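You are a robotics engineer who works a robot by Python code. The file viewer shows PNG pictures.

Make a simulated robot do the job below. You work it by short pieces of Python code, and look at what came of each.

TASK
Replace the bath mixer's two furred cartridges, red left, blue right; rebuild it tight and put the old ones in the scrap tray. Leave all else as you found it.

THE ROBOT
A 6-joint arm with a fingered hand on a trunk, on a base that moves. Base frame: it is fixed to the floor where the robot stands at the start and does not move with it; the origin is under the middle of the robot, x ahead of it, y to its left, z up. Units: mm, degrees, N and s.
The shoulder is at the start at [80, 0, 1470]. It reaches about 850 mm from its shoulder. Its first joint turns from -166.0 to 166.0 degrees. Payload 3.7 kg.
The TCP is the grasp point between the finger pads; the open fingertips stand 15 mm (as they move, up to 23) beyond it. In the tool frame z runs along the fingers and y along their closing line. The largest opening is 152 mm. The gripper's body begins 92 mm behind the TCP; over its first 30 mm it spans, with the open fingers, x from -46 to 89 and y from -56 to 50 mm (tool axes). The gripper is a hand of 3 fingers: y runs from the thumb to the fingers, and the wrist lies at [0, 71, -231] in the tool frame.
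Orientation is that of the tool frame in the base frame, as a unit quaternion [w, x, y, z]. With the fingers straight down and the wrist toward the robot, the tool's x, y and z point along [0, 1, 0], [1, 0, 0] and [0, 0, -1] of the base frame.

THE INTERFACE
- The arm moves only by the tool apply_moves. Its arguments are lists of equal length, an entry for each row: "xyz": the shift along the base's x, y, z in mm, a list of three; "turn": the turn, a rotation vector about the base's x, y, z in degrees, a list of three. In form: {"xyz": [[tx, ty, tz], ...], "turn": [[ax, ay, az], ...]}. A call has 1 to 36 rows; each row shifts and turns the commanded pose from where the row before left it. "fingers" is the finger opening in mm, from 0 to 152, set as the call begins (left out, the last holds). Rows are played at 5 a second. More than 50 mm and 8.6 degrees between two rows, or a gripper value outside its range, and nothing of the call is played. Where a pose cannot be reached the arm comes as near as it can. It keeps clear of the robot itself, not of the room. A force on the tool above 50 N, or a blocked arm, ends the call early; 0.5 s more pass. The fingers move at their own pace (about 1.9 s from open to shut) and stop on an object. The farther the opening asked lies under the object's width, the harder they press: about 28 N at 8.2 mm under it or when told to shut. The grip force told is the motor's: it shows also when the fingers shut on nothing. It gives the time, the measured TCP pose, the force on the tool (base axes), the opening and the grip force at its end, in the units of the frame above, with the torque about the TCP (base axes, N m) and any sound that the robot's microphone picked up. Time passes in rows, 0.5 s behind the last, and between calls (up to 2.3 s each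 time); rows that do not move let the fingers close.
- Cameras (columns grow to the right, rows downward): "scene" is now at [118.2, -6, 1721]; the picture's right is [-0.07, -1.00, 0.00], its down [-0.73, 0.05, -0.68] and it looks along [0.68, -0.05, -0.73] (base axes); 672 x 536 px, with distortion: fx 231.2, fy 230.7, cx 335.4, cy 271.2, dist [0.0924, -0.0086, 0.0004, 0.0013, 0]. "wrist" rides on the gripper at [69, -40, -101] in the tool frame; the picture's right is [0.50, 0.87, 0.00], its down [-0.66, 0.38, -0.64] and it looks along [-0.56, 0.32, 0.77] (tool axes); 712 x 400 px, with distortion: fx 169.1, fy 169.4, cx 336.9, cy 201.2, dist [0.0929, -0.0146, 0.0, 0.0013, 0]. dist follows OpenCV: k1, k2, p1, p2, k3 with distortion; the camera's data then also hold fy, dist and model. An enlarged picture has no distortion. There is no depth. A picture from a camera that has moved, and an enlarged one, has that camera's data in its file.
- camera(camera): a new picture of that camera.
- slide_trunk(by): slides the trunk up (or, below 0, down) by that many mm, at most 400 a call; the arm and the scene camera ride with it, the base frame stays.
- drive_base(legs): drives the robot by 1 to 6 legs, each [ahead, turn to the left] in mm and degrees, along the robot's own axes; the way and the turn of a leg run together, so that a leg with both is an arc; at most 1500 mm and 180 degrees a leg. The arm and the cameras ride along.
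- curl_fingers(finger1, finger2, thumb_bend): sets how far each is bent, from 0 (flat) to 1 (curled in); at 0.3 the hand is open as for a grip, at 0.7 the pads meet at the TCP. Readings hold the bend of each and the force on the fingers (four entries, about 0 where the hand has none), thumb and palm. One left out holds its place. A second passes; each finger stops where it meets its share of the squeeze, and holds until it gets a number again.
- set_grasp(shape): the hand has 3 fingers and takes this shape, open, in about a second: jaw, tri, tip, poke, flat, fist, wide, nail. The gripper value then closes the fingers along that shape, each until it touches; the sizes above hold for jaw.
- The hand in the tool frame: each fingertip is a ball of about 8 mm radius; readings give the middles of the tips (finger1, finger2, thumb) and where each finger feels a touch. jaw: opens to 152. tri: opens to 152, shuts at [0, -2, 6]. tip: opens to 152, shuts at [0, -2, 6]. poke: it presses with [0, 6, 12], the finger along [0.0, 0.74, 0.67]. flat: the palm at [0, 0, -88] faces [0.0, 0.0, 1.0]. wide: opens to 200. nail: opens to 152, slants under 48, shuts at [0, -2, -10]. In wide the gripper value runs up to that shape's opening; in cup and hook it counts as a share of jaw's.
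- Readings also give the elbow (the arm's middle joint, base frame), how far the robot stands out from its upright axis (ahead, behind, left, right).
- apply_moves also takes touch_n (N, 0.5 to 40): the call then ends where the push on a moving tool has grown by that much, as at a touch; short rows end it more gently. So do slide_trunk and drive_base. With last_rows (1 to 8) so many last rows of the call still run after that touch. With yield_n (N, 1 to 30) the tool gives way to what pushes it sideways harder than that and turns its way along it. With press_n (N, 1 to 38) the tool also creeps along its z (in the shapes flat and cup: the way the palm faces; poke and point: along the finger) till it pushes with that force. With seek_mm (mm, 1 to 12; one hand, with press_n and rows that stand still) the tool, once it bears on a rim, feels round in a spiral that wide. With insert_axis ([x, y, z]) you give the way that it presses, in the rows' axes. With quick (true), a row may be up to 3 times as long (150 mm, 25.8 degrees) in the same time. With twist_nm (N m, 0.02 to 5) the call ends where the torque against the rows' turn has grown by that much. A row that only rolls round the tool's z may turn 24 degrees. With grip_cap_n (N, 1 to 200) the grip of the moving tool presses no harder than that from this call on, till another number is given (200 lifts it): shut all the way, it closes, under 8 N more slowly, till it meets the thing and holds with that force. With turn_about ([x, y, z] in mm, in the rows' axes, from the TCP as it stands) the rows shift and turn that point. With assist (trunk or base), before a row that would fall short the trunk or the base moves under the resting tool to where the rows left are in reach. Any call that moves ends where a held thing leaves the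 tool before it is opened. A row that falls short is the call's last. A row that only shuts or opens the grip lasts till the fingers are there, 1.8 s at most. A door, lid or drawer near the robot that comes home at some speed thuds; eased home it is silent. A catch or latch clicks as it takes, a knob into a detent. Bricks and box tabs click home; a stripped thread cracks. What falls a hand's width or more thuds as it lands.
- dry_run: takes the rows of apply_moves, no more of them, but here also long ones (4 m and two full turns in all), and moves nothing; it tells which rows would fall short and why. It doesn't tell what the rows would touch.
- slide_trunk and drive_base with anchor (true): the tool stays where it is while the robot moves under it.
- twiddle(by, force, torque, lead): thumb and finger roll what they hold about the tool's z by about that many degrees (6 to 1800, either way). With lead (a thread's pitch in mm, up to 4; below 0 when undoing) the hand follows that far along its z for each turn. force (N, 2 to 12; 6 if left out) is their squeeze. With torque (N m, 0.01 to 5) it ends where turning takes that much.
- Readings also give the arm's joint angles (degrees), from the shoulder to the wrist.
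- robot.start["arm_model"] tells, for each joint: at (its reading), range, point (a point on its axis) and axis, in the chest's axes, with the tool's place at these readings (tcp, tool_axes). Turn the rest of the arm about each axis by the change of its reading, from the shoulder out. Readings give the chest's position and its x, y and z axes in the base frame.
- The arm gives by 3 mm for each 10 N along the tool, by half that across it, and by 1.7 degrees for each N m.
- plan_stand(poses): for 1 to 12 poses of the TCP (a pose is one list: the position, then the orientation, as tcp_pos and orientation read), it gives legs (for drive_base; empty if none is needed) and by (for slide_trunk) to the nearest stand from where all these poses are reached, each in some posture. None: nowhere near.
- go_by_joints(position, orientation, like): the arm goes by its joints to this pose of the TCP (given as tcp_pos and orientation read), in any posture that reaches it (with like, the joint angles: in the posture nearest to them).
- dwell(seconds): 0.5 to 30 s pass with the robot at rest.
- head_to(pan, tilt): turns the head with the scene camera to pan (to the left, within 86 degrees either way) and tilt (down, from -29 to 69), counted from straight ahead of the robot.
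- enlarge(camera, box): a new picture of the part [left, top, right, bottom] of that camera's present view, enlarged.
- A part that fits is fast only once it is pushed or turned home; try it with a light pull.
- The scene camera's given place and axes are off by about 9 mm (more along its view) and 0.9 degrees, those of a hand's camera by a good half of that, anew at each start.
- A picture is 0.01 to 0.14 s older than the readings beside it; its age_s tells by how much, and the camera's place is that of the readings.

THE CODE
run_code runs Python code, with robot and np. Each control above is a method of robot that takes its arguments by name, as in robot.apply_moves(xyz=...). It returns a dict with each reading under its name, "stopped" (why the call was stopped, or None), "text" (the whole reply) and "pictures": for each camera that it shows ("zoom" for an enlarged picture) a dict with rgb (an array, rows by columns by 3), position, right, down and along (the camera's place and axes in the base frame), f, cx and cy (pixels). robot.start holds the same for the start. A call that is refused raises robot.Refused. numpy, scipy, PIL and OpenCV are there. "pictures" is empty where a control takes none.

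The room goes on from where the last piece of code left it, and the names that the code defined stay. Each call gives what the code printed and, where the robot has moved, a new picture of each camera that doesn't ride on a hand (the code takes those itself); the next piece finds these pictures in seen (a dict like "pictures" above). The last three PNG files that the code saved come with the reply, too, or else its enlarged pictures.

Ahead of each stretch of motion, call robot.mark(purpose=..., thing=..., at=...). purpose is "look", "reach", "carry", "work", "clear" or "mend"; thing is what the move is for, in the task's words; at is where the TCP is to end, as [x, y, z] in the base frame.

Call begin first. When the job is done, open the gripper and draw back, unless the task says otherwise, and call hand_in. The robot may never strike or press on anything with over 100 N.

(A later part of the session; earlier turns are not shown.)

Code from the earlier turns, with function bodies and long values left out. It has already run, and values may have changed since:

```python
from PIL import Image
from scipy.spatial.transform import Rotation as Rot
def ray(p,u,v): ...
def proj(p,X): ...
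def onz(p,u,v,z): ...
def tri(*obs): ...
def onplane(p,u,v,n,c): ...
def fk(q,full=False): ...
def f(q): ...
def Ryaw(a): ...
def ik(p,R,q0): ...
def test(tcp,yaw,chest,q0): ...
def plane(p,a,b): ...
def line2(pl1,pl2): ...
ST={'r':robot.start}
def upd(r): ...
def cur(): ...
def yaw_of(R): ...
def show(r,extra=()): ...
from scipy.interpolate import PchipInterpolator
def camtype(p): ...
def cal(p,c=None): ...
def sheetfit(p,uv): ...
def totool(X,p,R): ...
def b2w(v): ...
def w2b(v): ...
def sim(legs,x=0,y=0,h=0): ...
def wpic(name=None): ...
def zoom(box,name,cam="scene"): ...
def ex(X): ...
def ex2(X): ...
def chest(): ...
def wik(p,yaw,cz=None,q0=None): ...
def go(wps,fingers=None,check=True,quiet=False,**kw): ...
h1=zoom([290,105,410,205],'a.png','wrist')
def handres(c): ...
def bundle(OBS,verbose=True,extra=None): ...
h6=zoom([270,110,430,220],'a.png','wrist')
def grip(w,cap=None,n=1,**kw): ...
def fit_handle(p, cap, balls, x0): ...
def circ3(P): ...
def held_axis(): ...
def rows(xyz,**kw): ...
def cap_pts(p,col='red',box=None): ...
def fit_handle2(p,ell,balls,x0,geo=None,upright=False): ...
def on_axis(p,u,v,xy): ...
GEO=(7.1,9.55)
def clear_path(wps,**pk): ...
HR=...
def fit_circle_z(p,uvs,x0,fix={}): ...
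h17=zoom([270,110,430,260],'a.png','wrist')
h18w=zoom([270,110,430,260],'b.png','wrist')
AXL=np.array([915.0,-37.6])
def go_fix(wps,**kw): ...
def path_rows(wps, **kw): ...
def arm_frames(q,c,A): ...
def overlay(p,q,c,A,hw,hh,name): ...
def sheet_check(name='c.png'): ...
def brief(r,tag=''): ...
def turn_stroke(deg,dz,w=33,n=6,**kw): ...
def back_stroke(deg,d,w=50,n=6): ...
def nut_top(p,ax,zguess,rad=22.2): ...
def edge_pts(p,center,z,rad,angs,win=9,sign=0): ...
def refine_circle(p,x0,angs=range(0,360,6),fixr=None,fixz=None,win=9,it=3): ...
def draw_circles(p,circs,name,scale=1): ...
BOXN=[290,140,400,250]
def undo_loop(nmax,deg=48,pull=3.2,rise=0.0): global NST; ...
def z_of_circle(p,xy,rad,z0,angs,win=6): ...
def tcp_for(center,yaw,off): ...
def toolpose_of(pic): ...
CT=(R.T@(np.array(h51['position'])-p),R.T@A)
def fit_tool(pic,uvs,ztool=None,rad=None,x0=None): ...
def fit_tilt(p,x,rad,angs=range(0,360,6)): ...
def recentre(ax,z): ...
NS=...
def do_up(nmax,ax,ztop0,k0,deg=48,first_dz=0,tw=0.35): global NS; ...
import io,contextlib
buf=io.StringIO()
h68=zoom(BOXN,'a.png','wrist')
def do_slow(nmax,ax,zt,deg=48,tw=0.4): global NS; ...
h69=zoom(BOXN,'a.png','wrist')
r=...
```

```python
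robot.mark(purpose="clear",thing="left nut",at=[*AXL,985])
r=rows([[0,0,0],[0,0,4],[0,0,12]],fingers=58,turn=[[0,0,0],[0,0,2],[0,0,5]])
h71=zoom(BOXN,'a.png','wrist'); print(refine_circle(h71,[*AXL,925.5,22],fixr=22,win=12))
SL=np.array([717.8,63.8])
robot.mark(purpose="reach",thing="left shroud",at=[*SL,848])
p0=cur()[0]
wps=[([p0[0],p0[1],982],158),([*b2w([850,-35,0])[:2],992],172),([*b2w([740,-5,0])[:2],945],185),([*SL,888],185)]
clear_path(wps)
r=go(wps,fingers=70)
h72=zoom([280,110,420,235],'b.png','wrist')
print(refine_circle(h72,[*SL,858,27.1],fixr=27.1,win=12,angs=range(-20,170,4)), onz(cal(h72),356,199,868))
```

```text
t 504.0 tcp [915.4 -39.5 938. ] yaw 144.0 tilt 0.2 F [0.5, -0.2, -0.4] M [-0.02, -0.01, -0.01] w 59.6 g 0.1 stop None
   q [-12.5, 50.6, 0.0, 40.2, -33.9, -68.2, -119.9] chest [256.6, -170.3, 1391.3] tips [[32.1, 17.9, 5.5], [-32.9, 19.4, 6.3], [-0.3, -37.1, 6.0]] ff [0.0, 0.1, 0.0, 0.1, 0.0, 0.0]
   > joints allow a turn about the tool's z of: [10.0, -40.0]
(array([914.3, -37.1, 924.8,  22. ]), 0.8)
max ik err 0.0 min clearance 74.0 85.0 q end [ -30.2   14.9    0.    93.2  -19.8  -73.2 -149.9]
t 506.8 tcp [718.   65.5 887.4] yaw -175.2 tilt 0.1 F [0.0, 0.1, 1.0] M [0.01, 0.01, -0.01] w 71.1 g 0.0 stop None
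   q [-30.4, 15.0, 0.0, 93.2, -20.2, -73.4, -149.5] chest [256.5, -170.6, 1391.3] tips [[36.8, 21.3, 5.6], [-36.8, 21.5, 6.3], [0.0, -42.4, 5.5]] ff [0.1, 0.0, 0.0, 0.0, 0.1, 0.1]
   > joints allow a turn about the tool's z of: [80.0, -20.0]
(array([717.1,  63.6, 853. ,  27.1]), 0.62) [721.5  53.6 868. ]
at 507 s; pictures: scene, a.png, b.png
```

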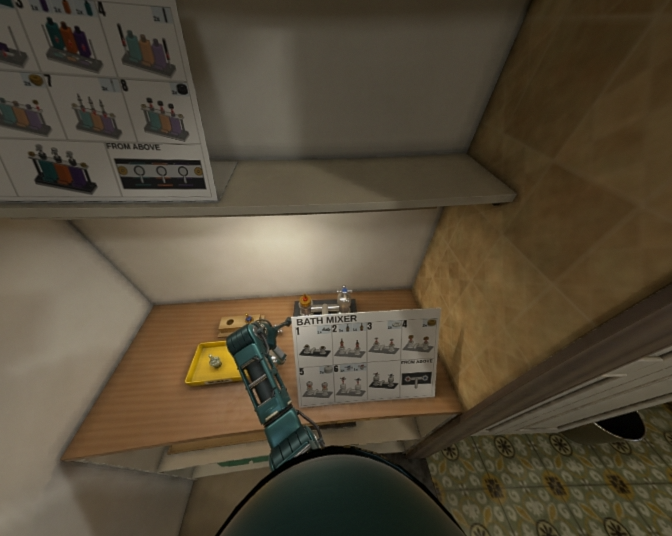

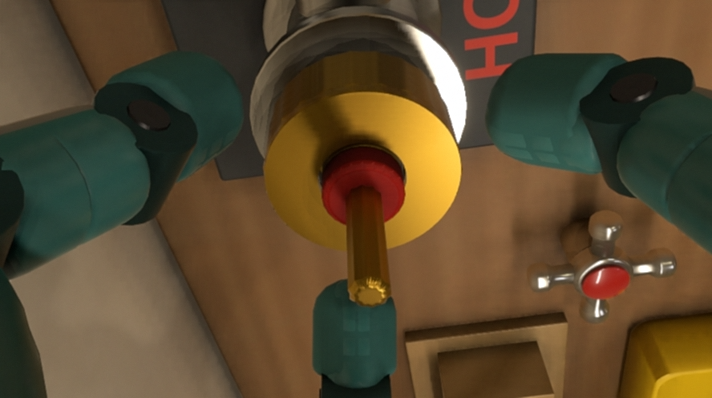

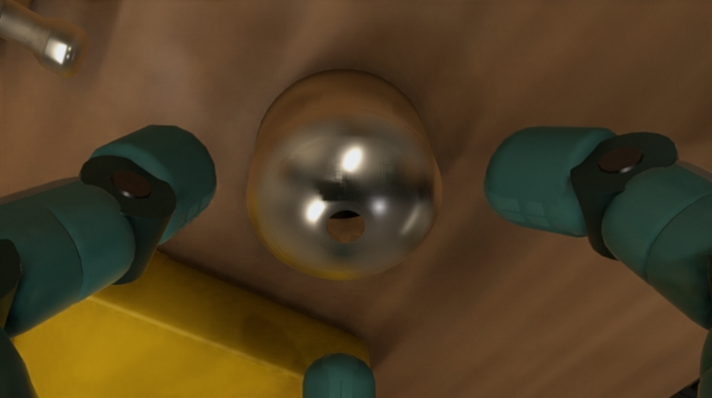

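```python
print(onz(cal(h72),346,227,868))
SL=np.array([717.3,63.7])
r=go([([*SL,865],185),([*SL,851],185)],step=14)
r=grip(44.5,cap=28,n=2)
h73=zoom([280,130,420,255],None,'wrist'); P73=cur()
robot.mark(purpose="carry",thing="left shroud (over the nut)",at=[*AXL,921])
p0=cur()[0]; off=held_axis()[1]; T=tcp_for(AXL,163,off); print(off,T)
wps=[([p0[0],p0[1],900],185),([*b2w([770,-5,0])[:2],975],180),([*b2w([860,-55,0])[:2],1000],170),([*T,995],163),([*T,968],163)]
clear_path(wps)
r=go(wps,step=36)
h74=zoom([290,110,410,245],'a.png','wrist'); print(held_axis())
Image.fromarray(h73['rgb']).save('b.png')
```

```text
[718.5  61.7 868. ]
t 508.2 tcp [717.7  62.1 852.3] yaw -175.2 tilt 0.1 F [-0.7, -0.4, 1.2] M [0.01, -0.01, 0.02] w 71.1 g 0.1 stop None
   q [-30.1, 14.1, 0.0, 86.7, -21.0, -66.3, -147.0] chest [256.4, -170.5, 1391.3] tips [[36.8, 21.3, 5.6], [-36.8, 21.5, 6.3], [0.0, -42.4, 5.5]] ff [0.0, 0.1, 0.0, 0.0, 0.0, 0.0]
   > joints allow a turn about the tool's z of: [110.0, -20.0]
t 509.7 tcp [717.8  62.  852.2] yaw -175.2 tilt 0.1 F [-0.3, -0.1, 0.0] M [-0.02, 0.0, 0.02] w 50.6 g 21.5 stop None
   q [-30.1, 14.1, 0.0, 86.7, -21.0, -66.3, -147.0] chest [256.5, -170.4, 1391.3] tips [[26.8, 15.1, 4.8], [-26.4, 15.1, 3.9], [-0.7, -31.1, 5.3]] ff [19.3, 19.5, 0.0, 0.0, 20.4, 0.1]
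   > mean force: [-0.28, -0.1, -0.11]
   > touch: [[21.3, 13.7, 4.8], [-21.2, 13.3, 5.8], [-0.1, -25.6, 5.1]]
   > joints allow a turn about the tool's z of: [110.0, -20.0]
[ 0.2 -0.4] [914.7 -37.3]
max ik err 0.0 min clearance 78.0 85.0 q end [ -10.8   45.6    0.    56.6  -22.1  -68.6 -145.1]
t 512.5 tcp [913.7 -36.4 965.9] yaw 163.5 tilt 0.5 F [0.5, 0.3, -0.4] M [-0.02, 0.04, -0.01] w 50.6 g 21.8 stop None
   q [-10.6, 45.3, 0.0, 57.2, -21.3, -68.8, -145.7] chest [256.6, -170.3, 1391.3] tips [[26.9, 15.0, 4.7], [-25.6, 14.7, 4.6], [-0.7, -31.1, 5.3]] ff [17.7, 18.3, 0.1, 0.1, 19.4, 0.1]
   > touch: [[21.5, 12.8, 5.4], [-22.8, 13.3, 4.6], [0.7, -26.2, 5.0]]
   > joints allow a turn about the tool's z of: [40.0, -20.0]
(array([914.1, -37.3, 961. ]), array([ 0.7, -0.6]), np.float64(30.48473288290531))
at 513 s; pictures: scene, a.png, b.png
```

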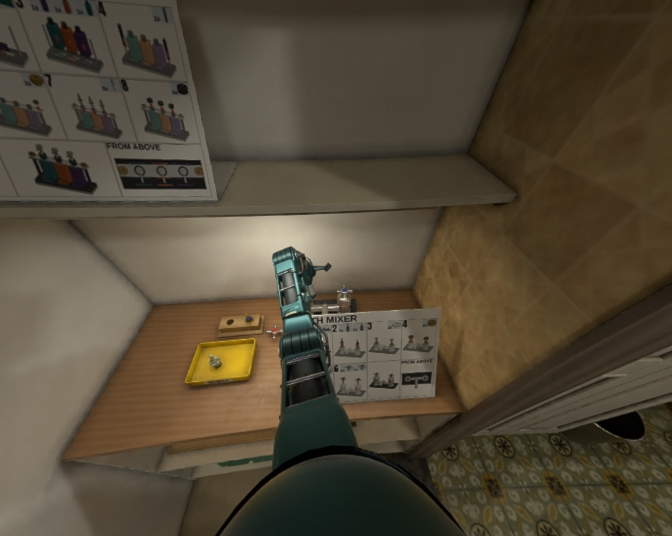

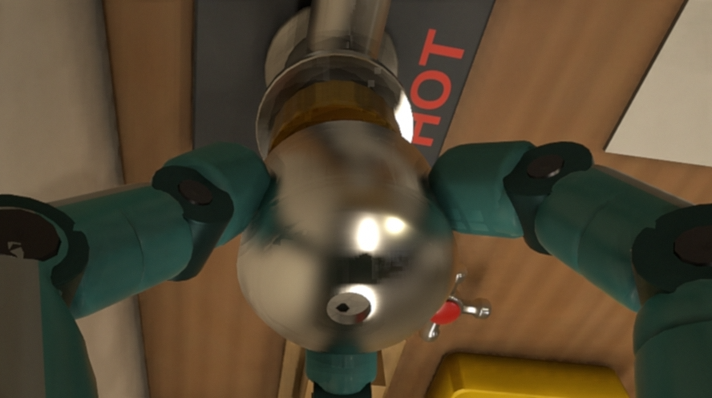

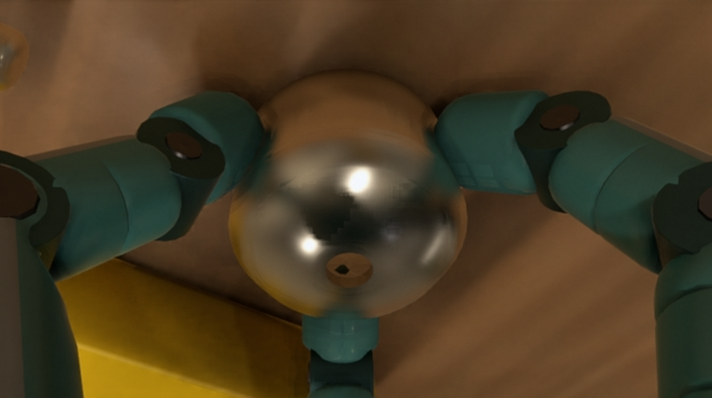

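```python
p,R=toolpose_of(h74)
print('hole',onz(cal(h74),349,308,p[2]+16), 'ref', onz(cal(h73),350,269,868.3), P73[0])
print('body',refine_circle(h74,[*AXL,899.5,27.5],fixr=27.5,fixz=899.5,win=9,angs=range(170,380,4)))
print('stem tips',onz(cal(h71),371,291,959.5),refine_circle(h71,[*AXL,899.5,27.5],fixr=27.5,fixz=899.5,win=9,angs=range(150,350,4)))
print('rim',fit_tool(h74,[(270,160),(290,133),(340,119),(395,133),(420,160)],22.7,27.1), fit_tool(h73,[(262,112),(290,84),(345,70),(405,85),(432,112)],22.7,27.1))
```

```text
hole [912.5 -32.1 980.7] ref [717.3  62.5 868.3] [717.8  62.  852.2]
body (array([915.3, -36.7, 899.5,  27.5]), 0.57)
stem tips [914.2 -37.2 959.5] (array([914.5, -37.8, 899.5,  27.5]), 0.64)
rim (array([-2.2,  1.2, 22.7, 27.1]), array([-1.4,  0.8,  0.7,  0.2, -0.9,  0. , -0.1])) (array([-1.9,  2. , 22.7, 27.1]), array([-0.4,  0.3,  0. ,  0.1, -0.2,  0. , -0. ]))
at 513 s; pictures: none, as the robot has not moved
```

```python
def tpt(pic,u,v,zt):
    p,R=toolpose_of(pic); n=R[:,2]; return totool(onplane(cal(pic),u,v,n,p@n+zt),p,R)
print('hole then',tpt(h73,350,269,-16),'now',tpt(h74,349,308,-16))
print('hole when on stem (h17)',tpt(h17,353,293,-20.5),'carried (h18w)',tpt(h18w,353,293,-20.5))
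p,R=toolpose_of(h74); print(p,cur()[0])
print('body in tool',totool([915.3,-36.7,899.5],p,R))
Image.fromarray(np.hstack([h73['rgb'][:,200:500],h74['rgb'][:,200:500]])).resize((1200,796),Image.LANCZOS).save('a.png')
print(h73['f'],h73['cx'],h73['cy'],h74['f'],h74['cx'],h74['cy'])
```

```text
hole then [ -3.4   2.7 -16. ] now [ -3.8   2.6 -16. ]
hole when on stem (h17) [ -4.5   3.7 -20.5] carried (h18w) [ -4.5   3.7 -20.5]
[913.9 -36.4 964.7] [913.7 -36.4 965.9]
body in tool [ 0.3 -2.1 65.2]
546.3 315.7 225.8 508.5 318.1 267.0
at 513 s; pictures: a.png
```

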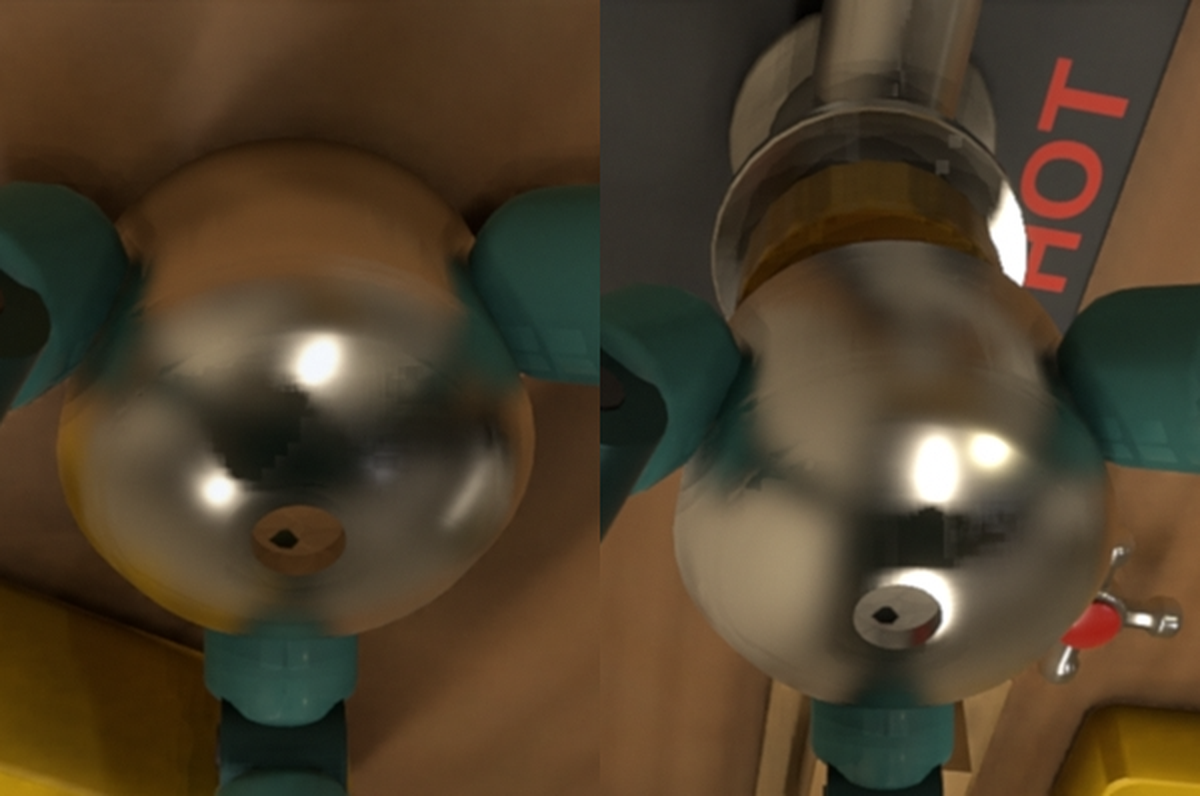

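```python
CT=(np.array([69,-40,-101.]),CT[1])
robot.mark(purpose="work",thing="left shroud (press it home)",at=[*AXL,921])
r=rows([[0.3,-0.4,-4.5]]*2+[[0,0,-4.5]]*9,touch_n=3.5)
h75=zoom([290,130,410,255],'a.png','wrist')
```

```text
t 515.3 tcp [914.8 -38.5 924.3] yaw 163.5 tilt 0.5 F [1.5, -0.5, -2.0] M [-0.01, -0.04, -0.01] w 50.8 g 21.8 stop stopped in row 11: the force on the tool changed by as much as was asked; the commanded pose now lies on the row's line, as far along as the tool got
   q [-10.5, 45.5, 0.0, 47.5, -23.1, -59.8, -141.9] chest [256.6, -170.5, 1391.2] tips [[26.0, 15.0, 5.2], [-25.6, 14.7, 4.6], [-0.7, -31.1, 5.3]] ff [18.1, 17.8, 0.0, 0.1, 20.1, 0.1]
   > touch: [[22.3, 12.0, 5.1], [-22.7, 12.5, 4.7], [0.7, -25.6, 4.3]]
   > joints allow a turn about the tool's z of: [30.0, -20.0]
   > heard: snap
   > stopped in row 11: the force on the tool changed by as much as was asked; the commanded pose now lies on the row's line, as far along as the tool got
at 515 s; pictures: scene, a.png
```

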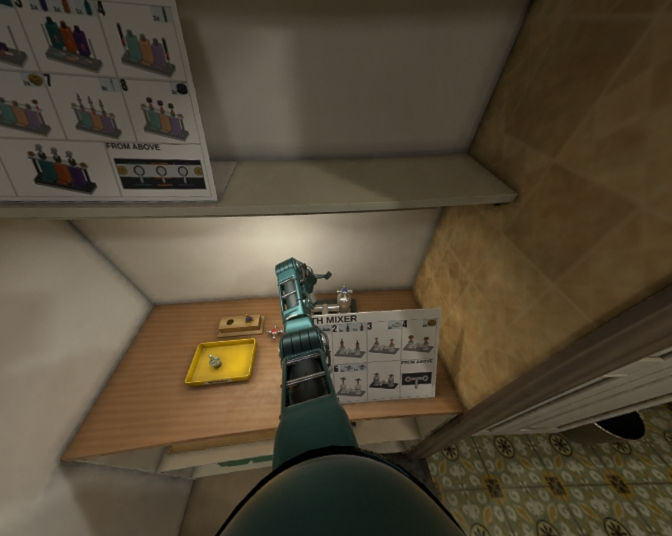

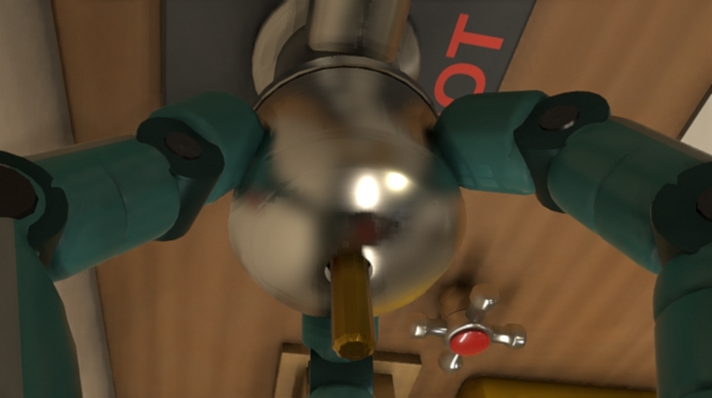

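```python
robot.mark(purpose="clear",thing="left shroud",at=[*AXL,985])
r=rows([[0,0,0],[0,0,4],[0,0,12]],fingers=72)
h76=zoom([290,110,410,245],'a.png','wrist')
HP=HR[0][:2].copy(); HA=HR[0][3]; print(HP,HA)
def handle_tcp(hp,ha):
    a=np.radians(ha+90); return hp+2.9*np.array([np.cos(a),np.sin(a)]), ha+150
T,Y=handle_tcp(HP,HA)
robot.mark(purpose="reach",thing="red handle",at=[*T,857])
p0=cur()[0]
wps=[([p0[0],p0[1],982],161),([*(0.4*AXL+0.6*T),975],158),([*T,925],Y),([*T,890],Y)]
clear_path(wps)
r=go(wps)
h77=zoom([290,120,410,225],'b.png','wrist')
```

```text
t 517.2 tcp [915.5 -38.  939.3] yaw 163.4 tilt 0.4 F [-0.5, -0.1, 0.2] M [-0.01, -0.04, -0.01] w 72.0 g 0.1 stop None
   q [-10.6, 45.4, 0.0, 51.2, -22.3, -63.2, -143.4] chest [256.3, -170.5, 1391.3] tips [[38.9, 22.6, 5.9], [-37.6, 22.0, 6.0], [-0.2, -44.6, 6.2]] ff [0.0, 0.0, 0.0, 0.0, 0.0, 0.0]
   > joints allow a turn about the tool's z of: [30.0, -20.0]
[819.   73.4] 5.6
max ik err 0.0 min clearance 64.0 80.0 q end [ -27.5   37.1    0.    56.2  -34.5  -72.3 -118.4]
t 519.2 tcp [818.8  75.4 891. ] yaw 155.5 tilt 0.3 F [0.5, 0.8, -0.4] M [-0.01, 0.02, -0.02] w 72.0 g 0.1 stop None
   q [-27.6, 37.1, 0.0, 56.9, -34.3, -73.1, -118.7] chest [256.4, -170.4, 1391.3] tips [[38.9, 22.6, 5.9], [-37.6, 22.0, 6.0], [-0.2, -44.6, 6.2]] ff [0.1, 0.1, 0.1, 0.0, 0.1, 0.0]
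   > joints allow a turn about the tool's z of: [40.0, -40.0]
at 519 s; pictures: scene, a.png, b.png
```

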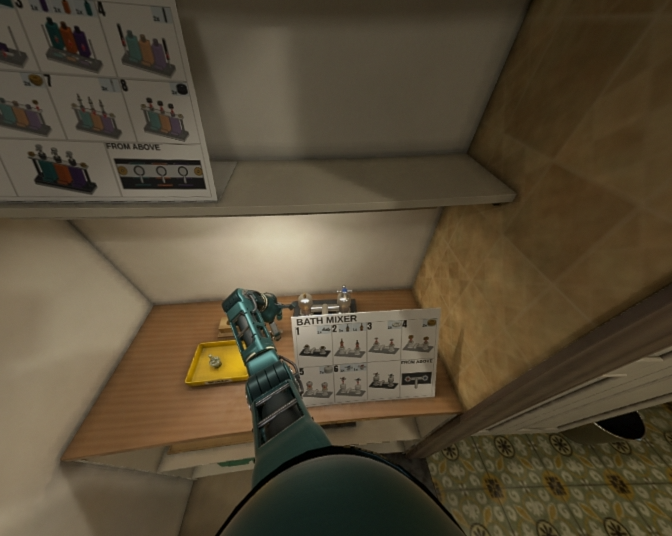

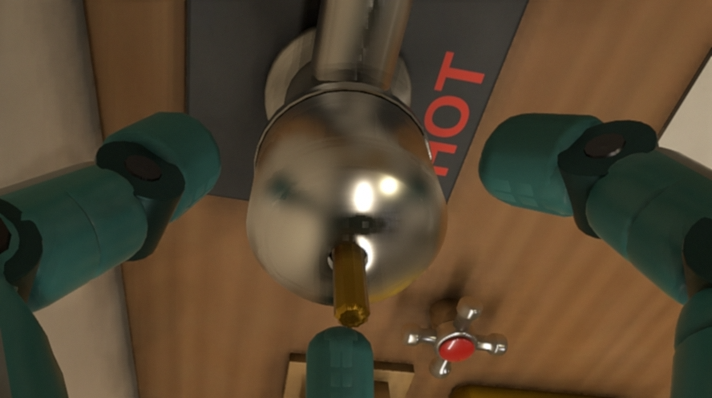

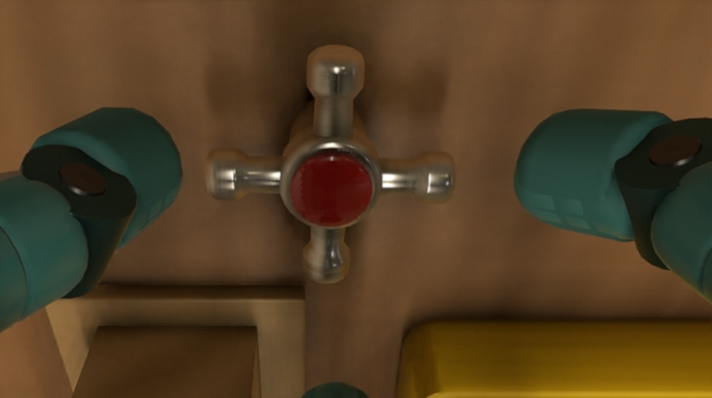

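```python
hx=fit_handle2(h77,cap_pts(h77,box=np.array([332,187]))[0],{270:(336,73),180:(433,177),90:(327,260),0:(229,174)},[*HP,852,5],geo=GEO,upright=True); print(hx)
HP=(HP+hx[0][:2])/2; HA=hx[0][3]; T,Y=handle_tcp(HP,HA); print(T,Y)
r=go([([*T,870],Y),([*T,857],Y)],step=14,fingers=66)
r=grip(50,n=2)
h78=zoom([290,140,410,250],'a.png','wrist')
```

```text
(array([819. ,  73.1, 849.2,   4.7,   0. ,   0. ,   6.5,   8. ]), array([-0.4, -0.1, -0.1, -0. , -0.3, -0.3, -0.7, -0.1,  0.4,  0.3, -0.1, -0.2, -0. ,  0.4,  0.5,  0.3, -0.2, -0.5, -0.3,  0.1,  0.1,  0. ]))
[818.8  76.1] 154.7
code11:12: RuntimeWarning: invalid value encountered in arccos
  tilt=np.degrees(np.arccos(-R[2,2]))
t 520.6 tcp [818.5  78.  857.1] yaw 154.7 tilt nan F [-0.1, -0.1, 0.0] M [0.0, 0.01, -0.01] w 65.6 g 0.1 stop None
   q [-27.8, 38.7, 0.0, 46.2, -36.8, -65.9, -112.0] chest [256.4, -170.4, 1391.3] tips [[36.4, 21.4, 6.2], [-35.9, 20.7, 6.9], [-0.3, -41.5, 6.1]] ff [0.0, 0.0, 0.1, 0.1, 0.1, 0.0]
   > joints allow a turn about the tool's z of: [20.0, -40.0]
t 521.9 tcp [818.2  78.1 857. ] yaw 154.7 tilt 0.1 F [-0.3, 0.7, -0.2] M [0.0, 0.05, 0.01] w 37.7 g 3.3 stop None
   q [-27.8, 38.6, 0.0, 46.3, -36.8, -66.0, -112.0] chest [256.1, -170.5, 1391.3] tips [[16.7, 8.8, 3.3], [-18.5, 9.6, 4.5], [-0.4, -22.5, 3.7]] ff [0.0, 1.0, 0.0, 0.0, 0.5, 0.1]
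   > mean force: [0.01, -0.1, 0.01]
   > touch: [-, [-15.5, 4.4, 5.4], [-3.3, -17.2, 3.8]]
   > joints allow a turn about the tool's z of: [20.0, -40.0]
at 522 s; pictures: scene, a.png
```

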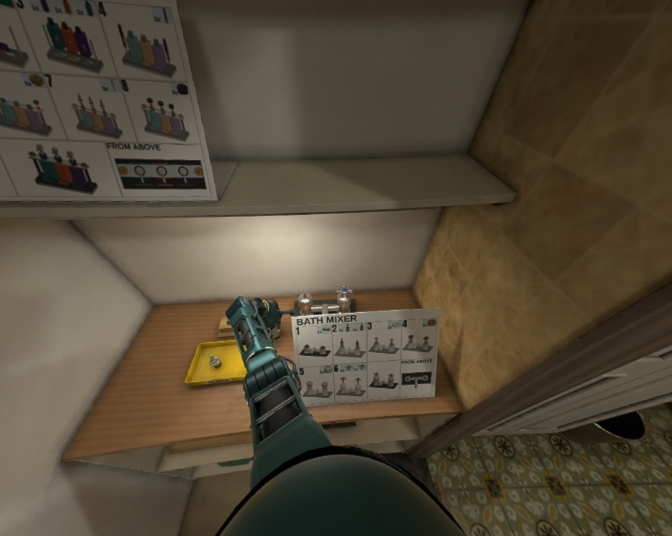

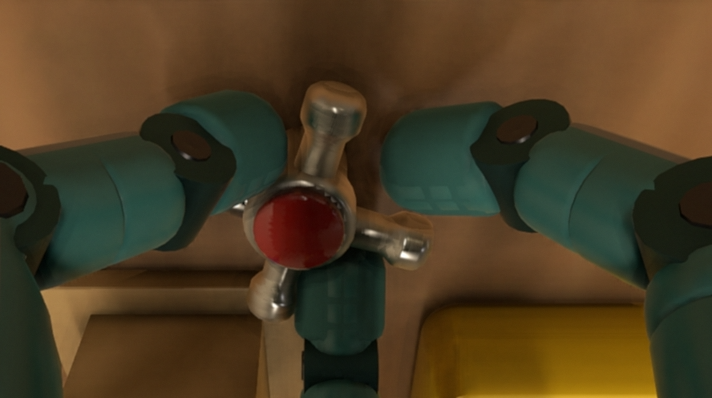

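```python
hx=fit_handle2(h78,cap_pts(h78,box=np.array([298,230]))[0],{270:(334,110),180:(408,241),90:(272,296)},[*HP,852,0],geo=GEO); print(hx)
r=show(robot.dwell(seconds=0.6))
h79=zoom([290,140,410,250],'a.png','wrist'); print(held_axis(), r['bend'])
```

```text
(array([827.1,  83.6, 851.9, -10.6,   6.2,   3.4,   6.5,   8. ]), array([-0.4,  1.1, -0.6,  0.2,  0.4, -0.3,  0.1, -0.1, -0.3, -0.5, -0.3, -0.2, -0.1, -0.3, -0.5, -0.6, -0.4, -0. ,  0.2,  0.1]))
t 522.5 tcp [818.3  77.8 856.5] yaw 154.7 tilt nan F [0.4, -0.2, 0.1] M [0.01, 0.0, 0.02] w 39.8 g 0.0 stop None
   q [-27.7, 38.6, 0.0, 46.2, -36.8, -66.0, -112.0] chest [256.3, -170.5, 1391.3] tips [[23.2, 13.6, 6.0], [-24.0, 14.2, 6.0], [0.4, -28.7, 6.3]] ff [0.0, 0.0, 0.1, 0.0, 0.0, 0.0]
   > mean force: [-0.32, 0.24, 0.05]
(array([819.3,  78. , 850.4]), array([-0.6, -0.9]), np.float64(27.84463371668576)) [0.59, 0.6, 0.59]
at 523 s; pictures: scene, a.png
```

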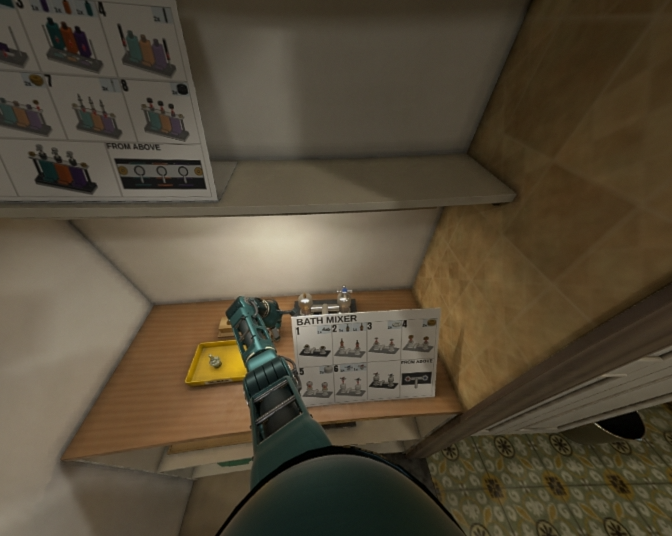

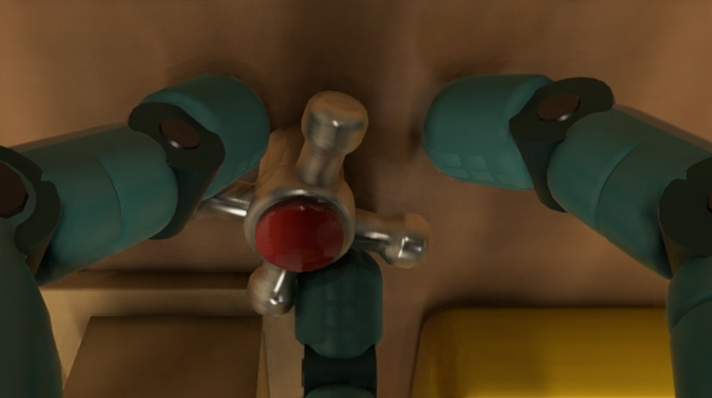

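```python
hx=fit_handle2(h79,cap_pts(h79,box=np.array([299,235]))[0],{270:(336,121),180:(407,241),90:(272,290)},[*HP,852,-10],geo=GEO); print(hx)
robot.mark(purpose="reach",thing="red handle (grip its hub between the arms)",at=[820.5,79,856.5])
r=rows([[1.0,0.6,0],[0.8,0.5,0],[0,0,0],[0,0,0],[0,0,0],[0,0,0]],fingers=0,grip_cap_n=8)
h80=zoom([290,140,410,250],'a.png','wrist'); print(held_axis(), r['bend'])
```

```text
(array([827.2,  83.7, 851.9, -11.6,   0. ,   0.5,   6.5,   8. ]), array([-0.4,  0.6, -0.8,  0.1,  0. ,  0.3,  0.3,  0.3, -0.1, -0.4, -0.4, -0.1,  0.1,  0. , -0.3, -0.6, -0.6, -0.1,  0. ,  0. ]))
t 524.3 tcp [819.8  78.7 855.2] yaw 154.7 tilt nan F [0.2, -0.5, 1.1] M [-0.03, 0.0, 0.04] w 21.2 g 6.2 stop None
   q [-27.7, 39.3, 0.0, 44.9, -37.0, -65.5, -111.6] chest [256.2, -170.5, 1391.3] tips [[8.3, 5.6, 6.3], [-21.7, 12.0, 5.9], [0.4, -20.7, 5.9]] ff [0.6, 0.5, 0.0, 0.0, 0.5, 0.0]
   > mean force: [-0.34, -0.24, 0.17]
   > touch: [[1.7, 1.6, 6.8], [-17.4, 4.8, 7.9], [-4.0, -13.6, 7.1]]
   > joints allow a turn about the tool's z of: [20.0, -40.0]
(array([826.9,  85.6, 849.2]), array([-9.3, -3.4]), np.float64(19.79977371280645)) [0.69, 0.62, 0.63]
at 524 s; pictures: scene, a.png
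```

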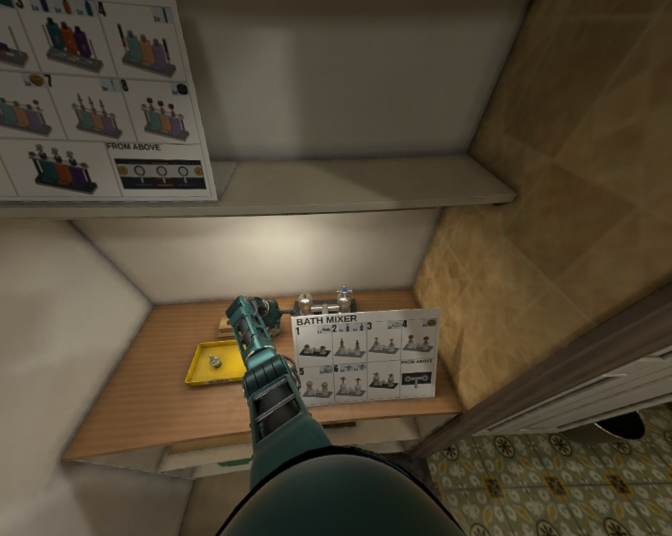

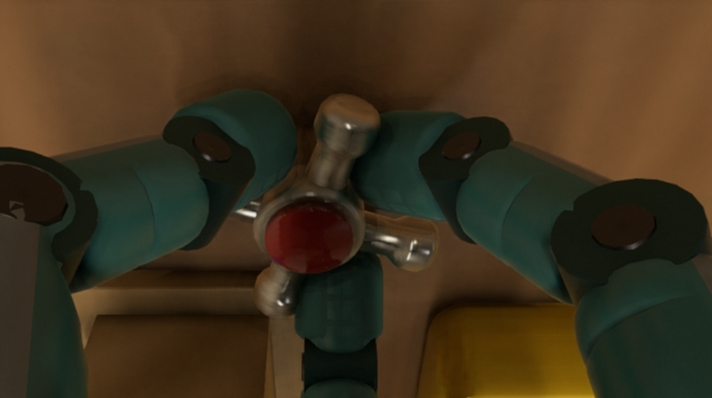

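```python
robot.mark(purpose="carry",thing="red handle (onto the left stem)",at=[*AXL,970])
r=rows([[0,0,0],[0,0,0],[0,0,0],[0,0,3],[0,0,7],[0,0,10]])
h81=zoom([290,140,410,250],'a.png','wrist'); print(held_axis(), r['bend'])
```

```text
t 526.0 tcp [819.4  79.2 876.6] yaw 154.7 tilt nan F [-0.1, 0.2, -0.9] M [-0.02, 0.02, -0.01] w 21.3 g 8.1 stop None
   q [-27.8, 38.0, 0.0, 52.0, -35.6, -70.1, -115.2] chest [256.5, -170.4, 1391.3] tips [[4.2, 2.8, 4.5], [-19.3, 11.0, 4.6], [-0.3, -19.3, 4.7]] ff [3.8, 6.8, 0.0, 0.0, 6.7, 0.1]
   > touch: [[0.6, 0.1, 4.8], [-15.8, 6.3, 6.5], [-3.5, -14.4, 5.9]]
   > joints allow a turn about the tool's z of: [30.0, -40.0]
(array([829.4,  87.6, 872. ]), array([-11.9,  -5.4]), np.float64(18.046021719923612)) [0.71, 0.63, 0.63]
at 526 s; pictures: scene, a.png
```

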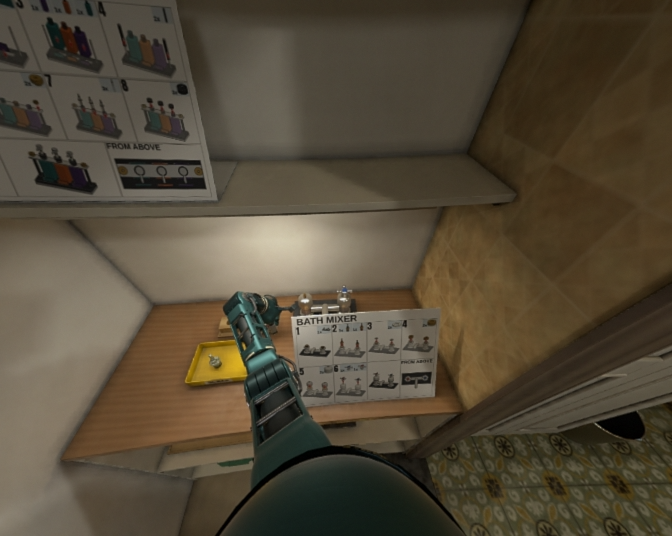

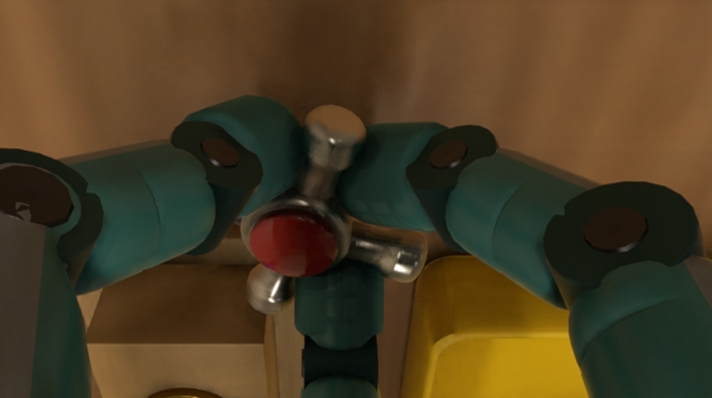

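```python
def cur():
    r=ST['r']; q=np.array(r['orientation'],float); q/=np.linalg.norm(q)
    return np.array(r['tcp_pos'],float), Rot.from_quat([q[1],q[2],q[3],q[0]]).as_matrix()
np.seterr(invalid='ignore')
print(fit_handle2(h80,cap_pts(h80,box=np.array([308,237]))[0],{270:(346,127),180:(412,244),90:(277,292)},[*HP,852,-10],geo=GEO))
hx=fit_handle2(h81,cap_pts(h81,box=np.array([293,245]))[0],{270:(333,139),180:(402,257),90:(270,288)},[*HP,872,-10],geo=GEO); print(hx)
h82=zoom([305,165,380,235],'a.png','wrist')
s11=zoom([255,305,295,345],'b.png')
```

```text
(array([827.3,  87.9, 850.4, -12.6,  -1.4,   0.1,   6.5,   8. ]), array([-0.4,  1. , -0.8, -0.1,  0.4, -0.7, -0.1, -0.1, -0.2, -0.3, -0.3, -0.2, -0.2, -0.3, -0.4, -0.4, -0.4, -0.2, -0. ,  0. ]))
(array([828.4,  88.7, 868.7, -12.4,  -5.4,   7.2,   6.5,   8. ]), array([-0.7,  1. , -1.2, -0.6, -0.1, -0.6, -0.1,  0.2,  0. , -0.3, -0.5, -0.4, -0.2, -0.1, -0.3, -0.6, -0.8, -0.6, -0.2,  0.2]))
at 526 s; pictures: a.png, b.png
```

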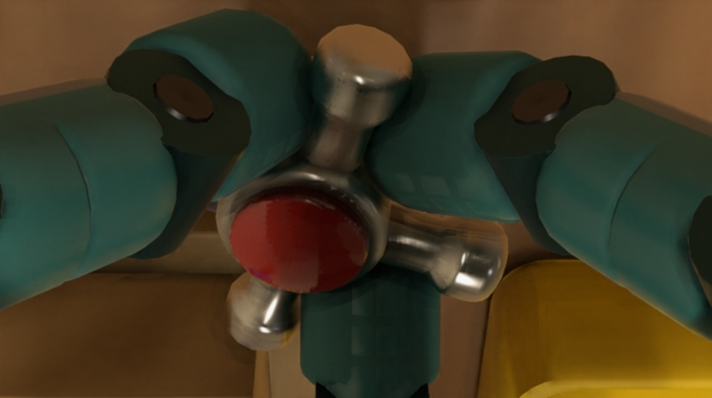

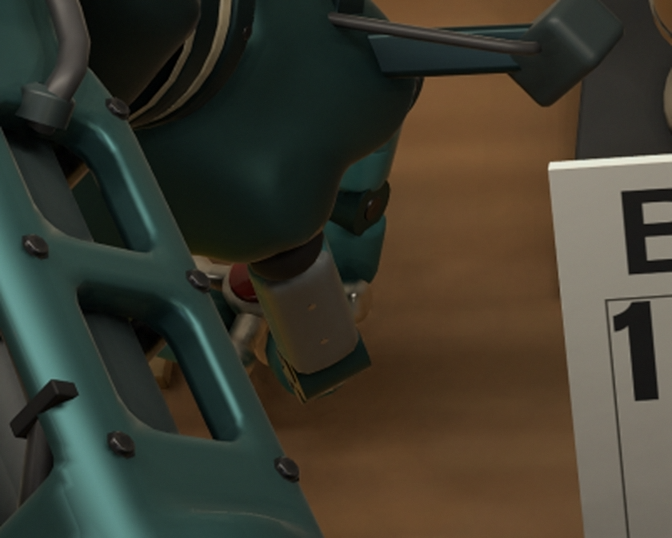

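```python
def rows_pose(wps,step=40,astep=7.5,ease=True):
    p0,R0=cur()
    P=np.array([np.r_[p0,0,0,0]]+[np.r_[np.array(p,float),np.degrees(Rot.from_matrix(R@R0.T).as_rotvec())] for p,R in wps])
    dist=lambda Q: np.maximum(np.linalg.norm(np.diff(Q[:,:3],axis=0),axis=1)/step,np.linalg.norm(np.diff(Q[:,3:],axis=0),axis=1)/astep)+1e-9
    s=np.r_[0,np.cumsum(dist(P)+1e-6)]
    F=PchipInterpolator(s,P); ss=np.linspace(0,s[-1],600); L=np.r_[0,np.cumsum(dist(F(ss)))]
    n=max(1,int(np.ceil(L[-1]+(1.6 if ease and L[-1]>1 else 0)))); w=np.ones(n)
    if ease and n>=4: w[0]=w[-1]=.4; w[1]=w[-2]=.8
    elif ease and n==3: w[0]=w[-1]=.6
    Q=F(np.interp(np.r_[0,np.cumsum(w)]/w.sum()*L[-1],L,ss))
    Rs=[Rot.from_rotvec(np.radians(q[3:])) for q in Q]
    return np.diff(Q[:,:3],axis=0).round(3).tolist(),[np.degrees((Rs[i+1]*Rs[i].inv()).as_rotvec()).round(3).tolist() for i in range(n)]
def go_pose(wps,fingers=None,step=40,astep=7.5,**kw):
    xyz,turn=rows_pose(wps,step,astep)
    d=robot.dry_run(xyz=xyz,turn=turn)['text']
    if not d.startswith('every row'): raise RuntimeError(d)
    if fingers is not None: kw['fingers']=fingers
    return show(robot.apply_moves(xyz=xyz,turn=turn,**kw))
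def handle_in_tool(pic,hx):
    p,R=toolpose_of(pic); Rh=Rot.from_rotvec(np.radians([hx[4],hx[5],0])).as_matrix()@Rot.from_euler('z',hx[3],degrees=True).as_matrix()
    return R.T@(hx[:3]-p), R.T@Rh
h2x=fit_handle2(h82,cap_pts(h82,box=np.array([298,243]))[0],{270:(362,75),180:(469,262),90:(264,310)},[*HP,872,-10],geo=GEO); print(h2x)
ht,Rth=handle_in_tool(h82,(hx[0]+h2x[0])/2); print(ht)
def tool_for_handle(arms_xyz,ang,ht,Rth):
    R=Rot.from_euler('z',ang,degrees=True).as_matrix()@Rth.T; return np.array(arms_xyz,float)-R@ht,R
ST_L=np.array([914.6,-37.4])
P1,R1=tool_for_handle([*ST_L,992],3.7,ht,Rth); print(P1,yaw_of(R1),np.degrees(np.arccos(-R1[2,2])))
p0,R0=cur(); Rm=(Rot.from_rotvec(Rot.from_matrix(R1@R0.T).as_rotvec()*0.5)).as_matrix()@R0
r=go_pose([([p0[0],p0[1],930],R0),([*(0.5*p0[:2]+0.5*P1[:2]),1005],Rm),(P1+[0,0,8],R1),(P1,R1)],step=30)
h83=zoom([300,140,390,240],'a.png','wrist')
```

```text
(array([828.3,  86.9, 870.9, -12.1,  -5.7,   8.2,   6.5,   8. ]), array([-1. ,  1.8, -0.4,  0. , -0.2, -0.4,  0. , -0. , -0.3, -0.6, -0.6, -0.5, -0.5, -0.6, -0.8, -1. , -0.8, -0.3, -0.2,  0.3]))
[-11.6  -4.1   5.6]
[908.2 -48.8 995.5] 170.10344799200013 9.65084727485511
t 528.7 tcp [909.3 -48.4 996.4] yaw 170.1 tilt 9.8 F [-0.1, -0.2, -1.5] M [-0.02, -0.01, -0.01] w 20.6 g 8.7 stop None
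   q [-6.2, 37.5, 0.0, 77.2, -9.1, -70.0, -156.3] chest [256.7, -170.0, 1391.3] tips [[6.0, 2.3, 4.7], [-19.3, 11.0, 4.6], [-0.3, -19.3, 4.7]] ff [2.5, 7.8, 0.0, 0.0, 7.7, 0.0]
   > touch: [[0.9, -0.8, 6.3], [-16.4, 5.4, 5.9], [-3.9, -14.1, 6.2]]
   > joints allow a turn about the tool's z of: [90.0, -10.0]
at 529 s; pictures: scene, a.png
```

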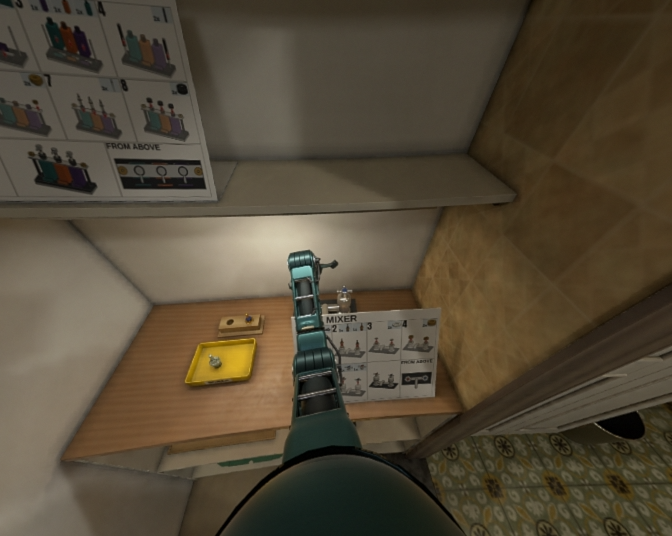

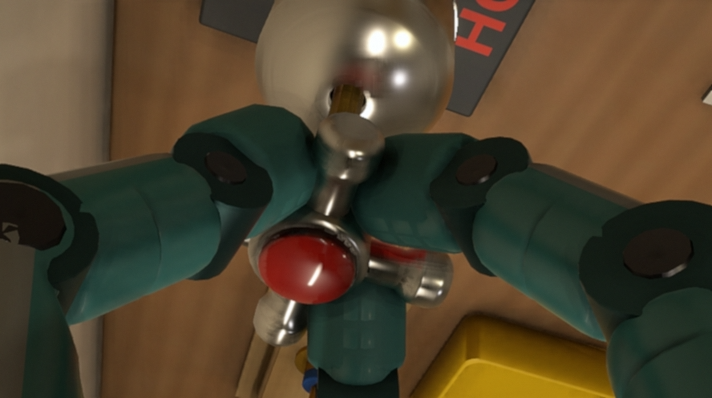

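```python
h3x=fit_handle2(h83,cap_pts(h83,box=np.array([307,269]))[0],{270:(350,148),180:(426,279),90:(280,318)},[*ST_L,992,3],geo=GEO); print(h3x)
print(handle_in_tool(h83,h3x[0])[0])
print('hole',onz(cal(h83),347,99,939.4),'ref earlier',onz(cal(h76),348,256,939.4),onz(cal(h76),351,314,959.5))
print('shroud',refine_circle(h83,[*AXL,926,27.1],fixr=27.1,fixz=926.3,win=9,angs=range(0,180,4)))
print(held_axis(), toolpose_of(h83)[0], cur()[0])
n=Rot.from_rotvec(np.radians([h3x[0][4],h3x[0][5],0])).as_matrix()[:,2]; print('foot',h3x[0][:3]-23.5*n)
```

```text
(array([916.2, -36.8, 993.9,   3.6,   2.2,  -1.1,   6.5,   8. ]), array([-0.4,  1.3, -0.5,  0.1,  0.3, -0. ,  0.1, -0. , -0.3, -0.5, -0.4, -0.2, -0.1, -0.3, -0.5, -0.6, -0.3, -0. ,  0.1, -0. ]))
[-11.3  -4.1   5.3]
hole [915.5 -36.7 939.4] ref earlier [914.2 -36.  939.4] [914.2 -35.4 959.5]
shroud (array([915.5, -40.3, 929.5,  27.1]), 0.35)
(array([916. , -38.3, 993.7]), array([-10.5,  -4.6]), np.float64(17.902301737261144)) [909.8 -47.8 997.1] [909.3 -48.4 996.4]
foot [916.7 -35.9 970.4]
at 529 s; pictures: none, as the robot has not moved
```

```python
robot.mark(purpose="work",thing="red handle (press it onto the stem)",at=[908,-48.5,968])
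r=rows([[-0.6,0,-3],[-0.6,0,-3]]+[[0,0,-3]]*9,turn=[[-0.6,0.3,0]]*2+[[0,0,0]]*9,touch_n=2.5)
h84=zoom([300,140,390,240],'a.png','wrist')
```

```text
t 531.3 tcp [908.5 -48.4 969.7] yaw 170.1 tilt 8.2 F [1.3, -0.6, 0.3] M [-0.01, 0.0, -0.02] w 20.1 g 8.0 stop stopped in row 11: the force on the tool changed by as much as was asked; the commanded pose now lies on the row's line, as far along as the tool got
   q [-6.7, 36.9, 0.0, 72.7, -10.7, -66.1, -155.4] chest [256.4, -170.5, 1391.3] tips [[5.2, 2.9, 5.9], [-19.3, 11.0, 4.6], [-0.3, -19.3, 4.7]] ff [1.8, 7.5, 0.1, 0.0, 7.8, 0.0]
   > touch: [[0.2, -0.5, 4.9], [-16.5, 5.9, 5.4], [-3.8, -14.4, 5.4]]
   > joints allow a turn about the tool's z of: [80.0, -10.0]
   > stopped in row 11: the force on the tool changed by as much as was asked; the commanded pose now lies on the row's line, as far along as the tool got
at 531 s; pictures: scene, a.png
```

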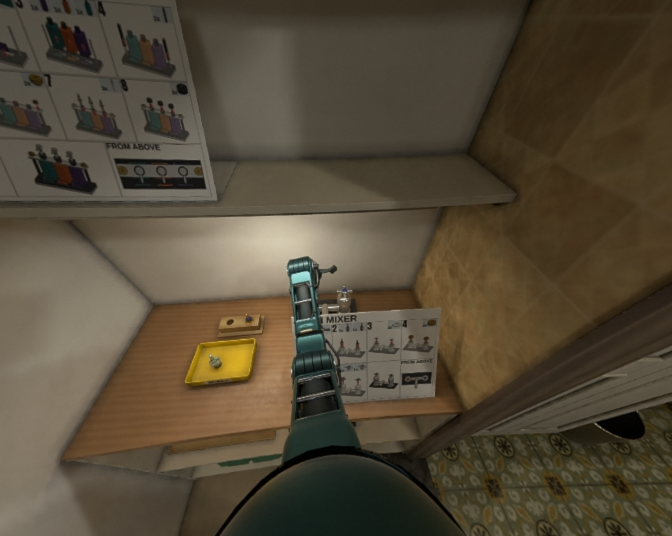

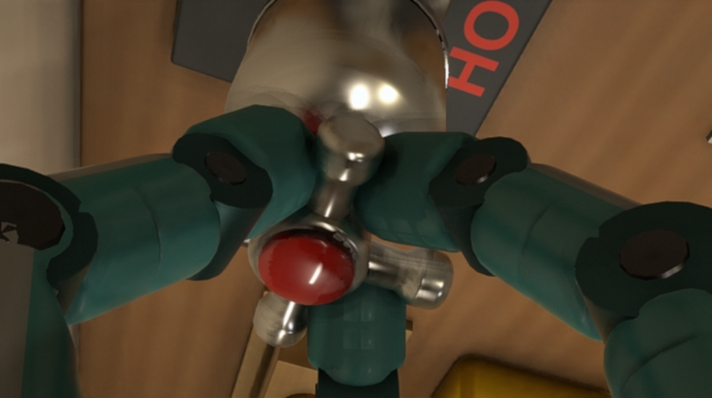

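```python
r=rows([[0,0,-1.5]]*4+[[0,0,0]]*2)
h85=zoom([300,140,390,240],'a.png','wrist')
```

```text
t 533.0 tcp [907.1 -49.2 964.2] yaw 170.1 tilt 8.3 F [0.8, 0.5, -1.1] M [0.03, 0.03, -0.02] w 19.6 g 8.0 stop None
   q [-6.6, 36.5, 0.0, 72.0, -10.7, -65.1, -155.3] chest [255.6, -169.6, 1389.8] tips [[4.6, 3.5, 3.4], [-16.4, 8.9, 3.8], [0.2, -16.5, 4.6]] ff [0.0, 4.4, 0.0, 0.0, 4.5, 0.1]
   > mean force: [-0.23, 0.44, 5.58]
   > touch: [-, [-15.2, 4.9, 0.8], [-3.9, -13.0, 0.0]]
   > joints allow a turn about the tool's z of: [80.0, -10.0]
at 533 s; pictures: scene, a.png
```

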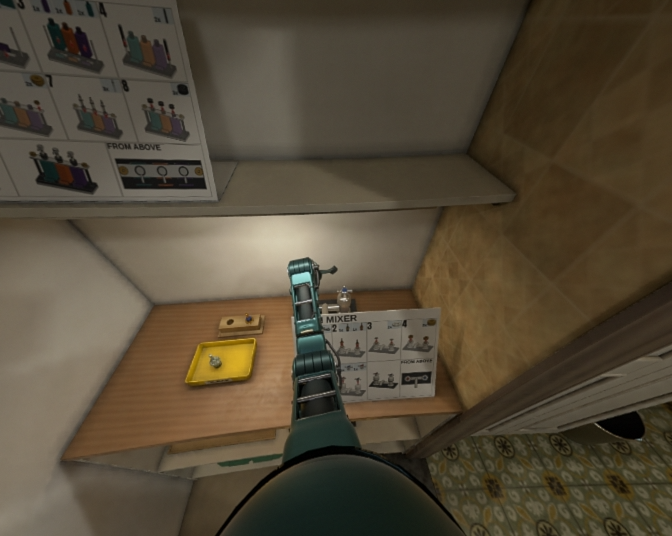

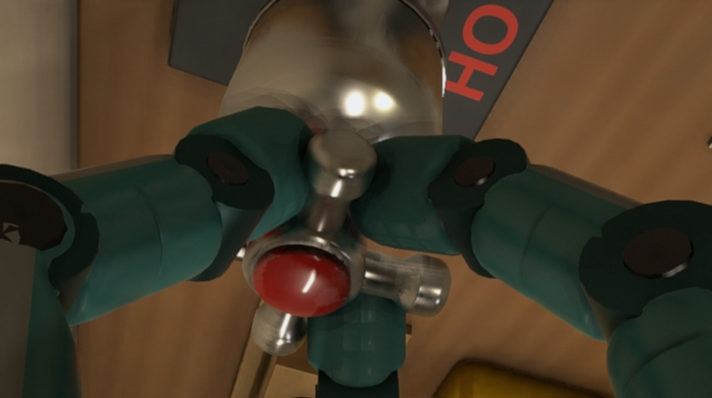

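```python
for pic,cp,balls in ((h84,(307,269),{270:(350,148),180:(426,279),90:(280,319)}),(h85,(301,282),{270:(342,163),180:(423,285),90:(279,331)})):
    e=cap_pts(pic,box=np.array(cp))[0]
    print(fit_handle2(pic,e,balls,[*ST_L,966,3],geo=GEO)[0], 'cap on axis',on_axis(cal(pic),*e[0],[914.8,-37]))
for pic,cp in ((h1,(348,267)),(h6,(339,341))):
    e=cap_pts(pic,box=np.array(cp))[0]; print('orig',on_axis(cal(pic),*e[0],[914.8,-37]))
s12=zoom([296,275,360,320],'a.png')
```

```text
[915.8 -37.  967.    3.8   0.3  -0.1   6.5   8. ] cap on axis [915.8 -36.8 973.5]
[914.1 -35.8 963.2   5.3  -1.3  -2.8   6.5   8. ] cap on axis [914.1 -37.1 971.4]
orig [914.1 -37.3 971. ]
orig [915.3 -36.8 973.5]
at 533 s; pictures: a.png
```

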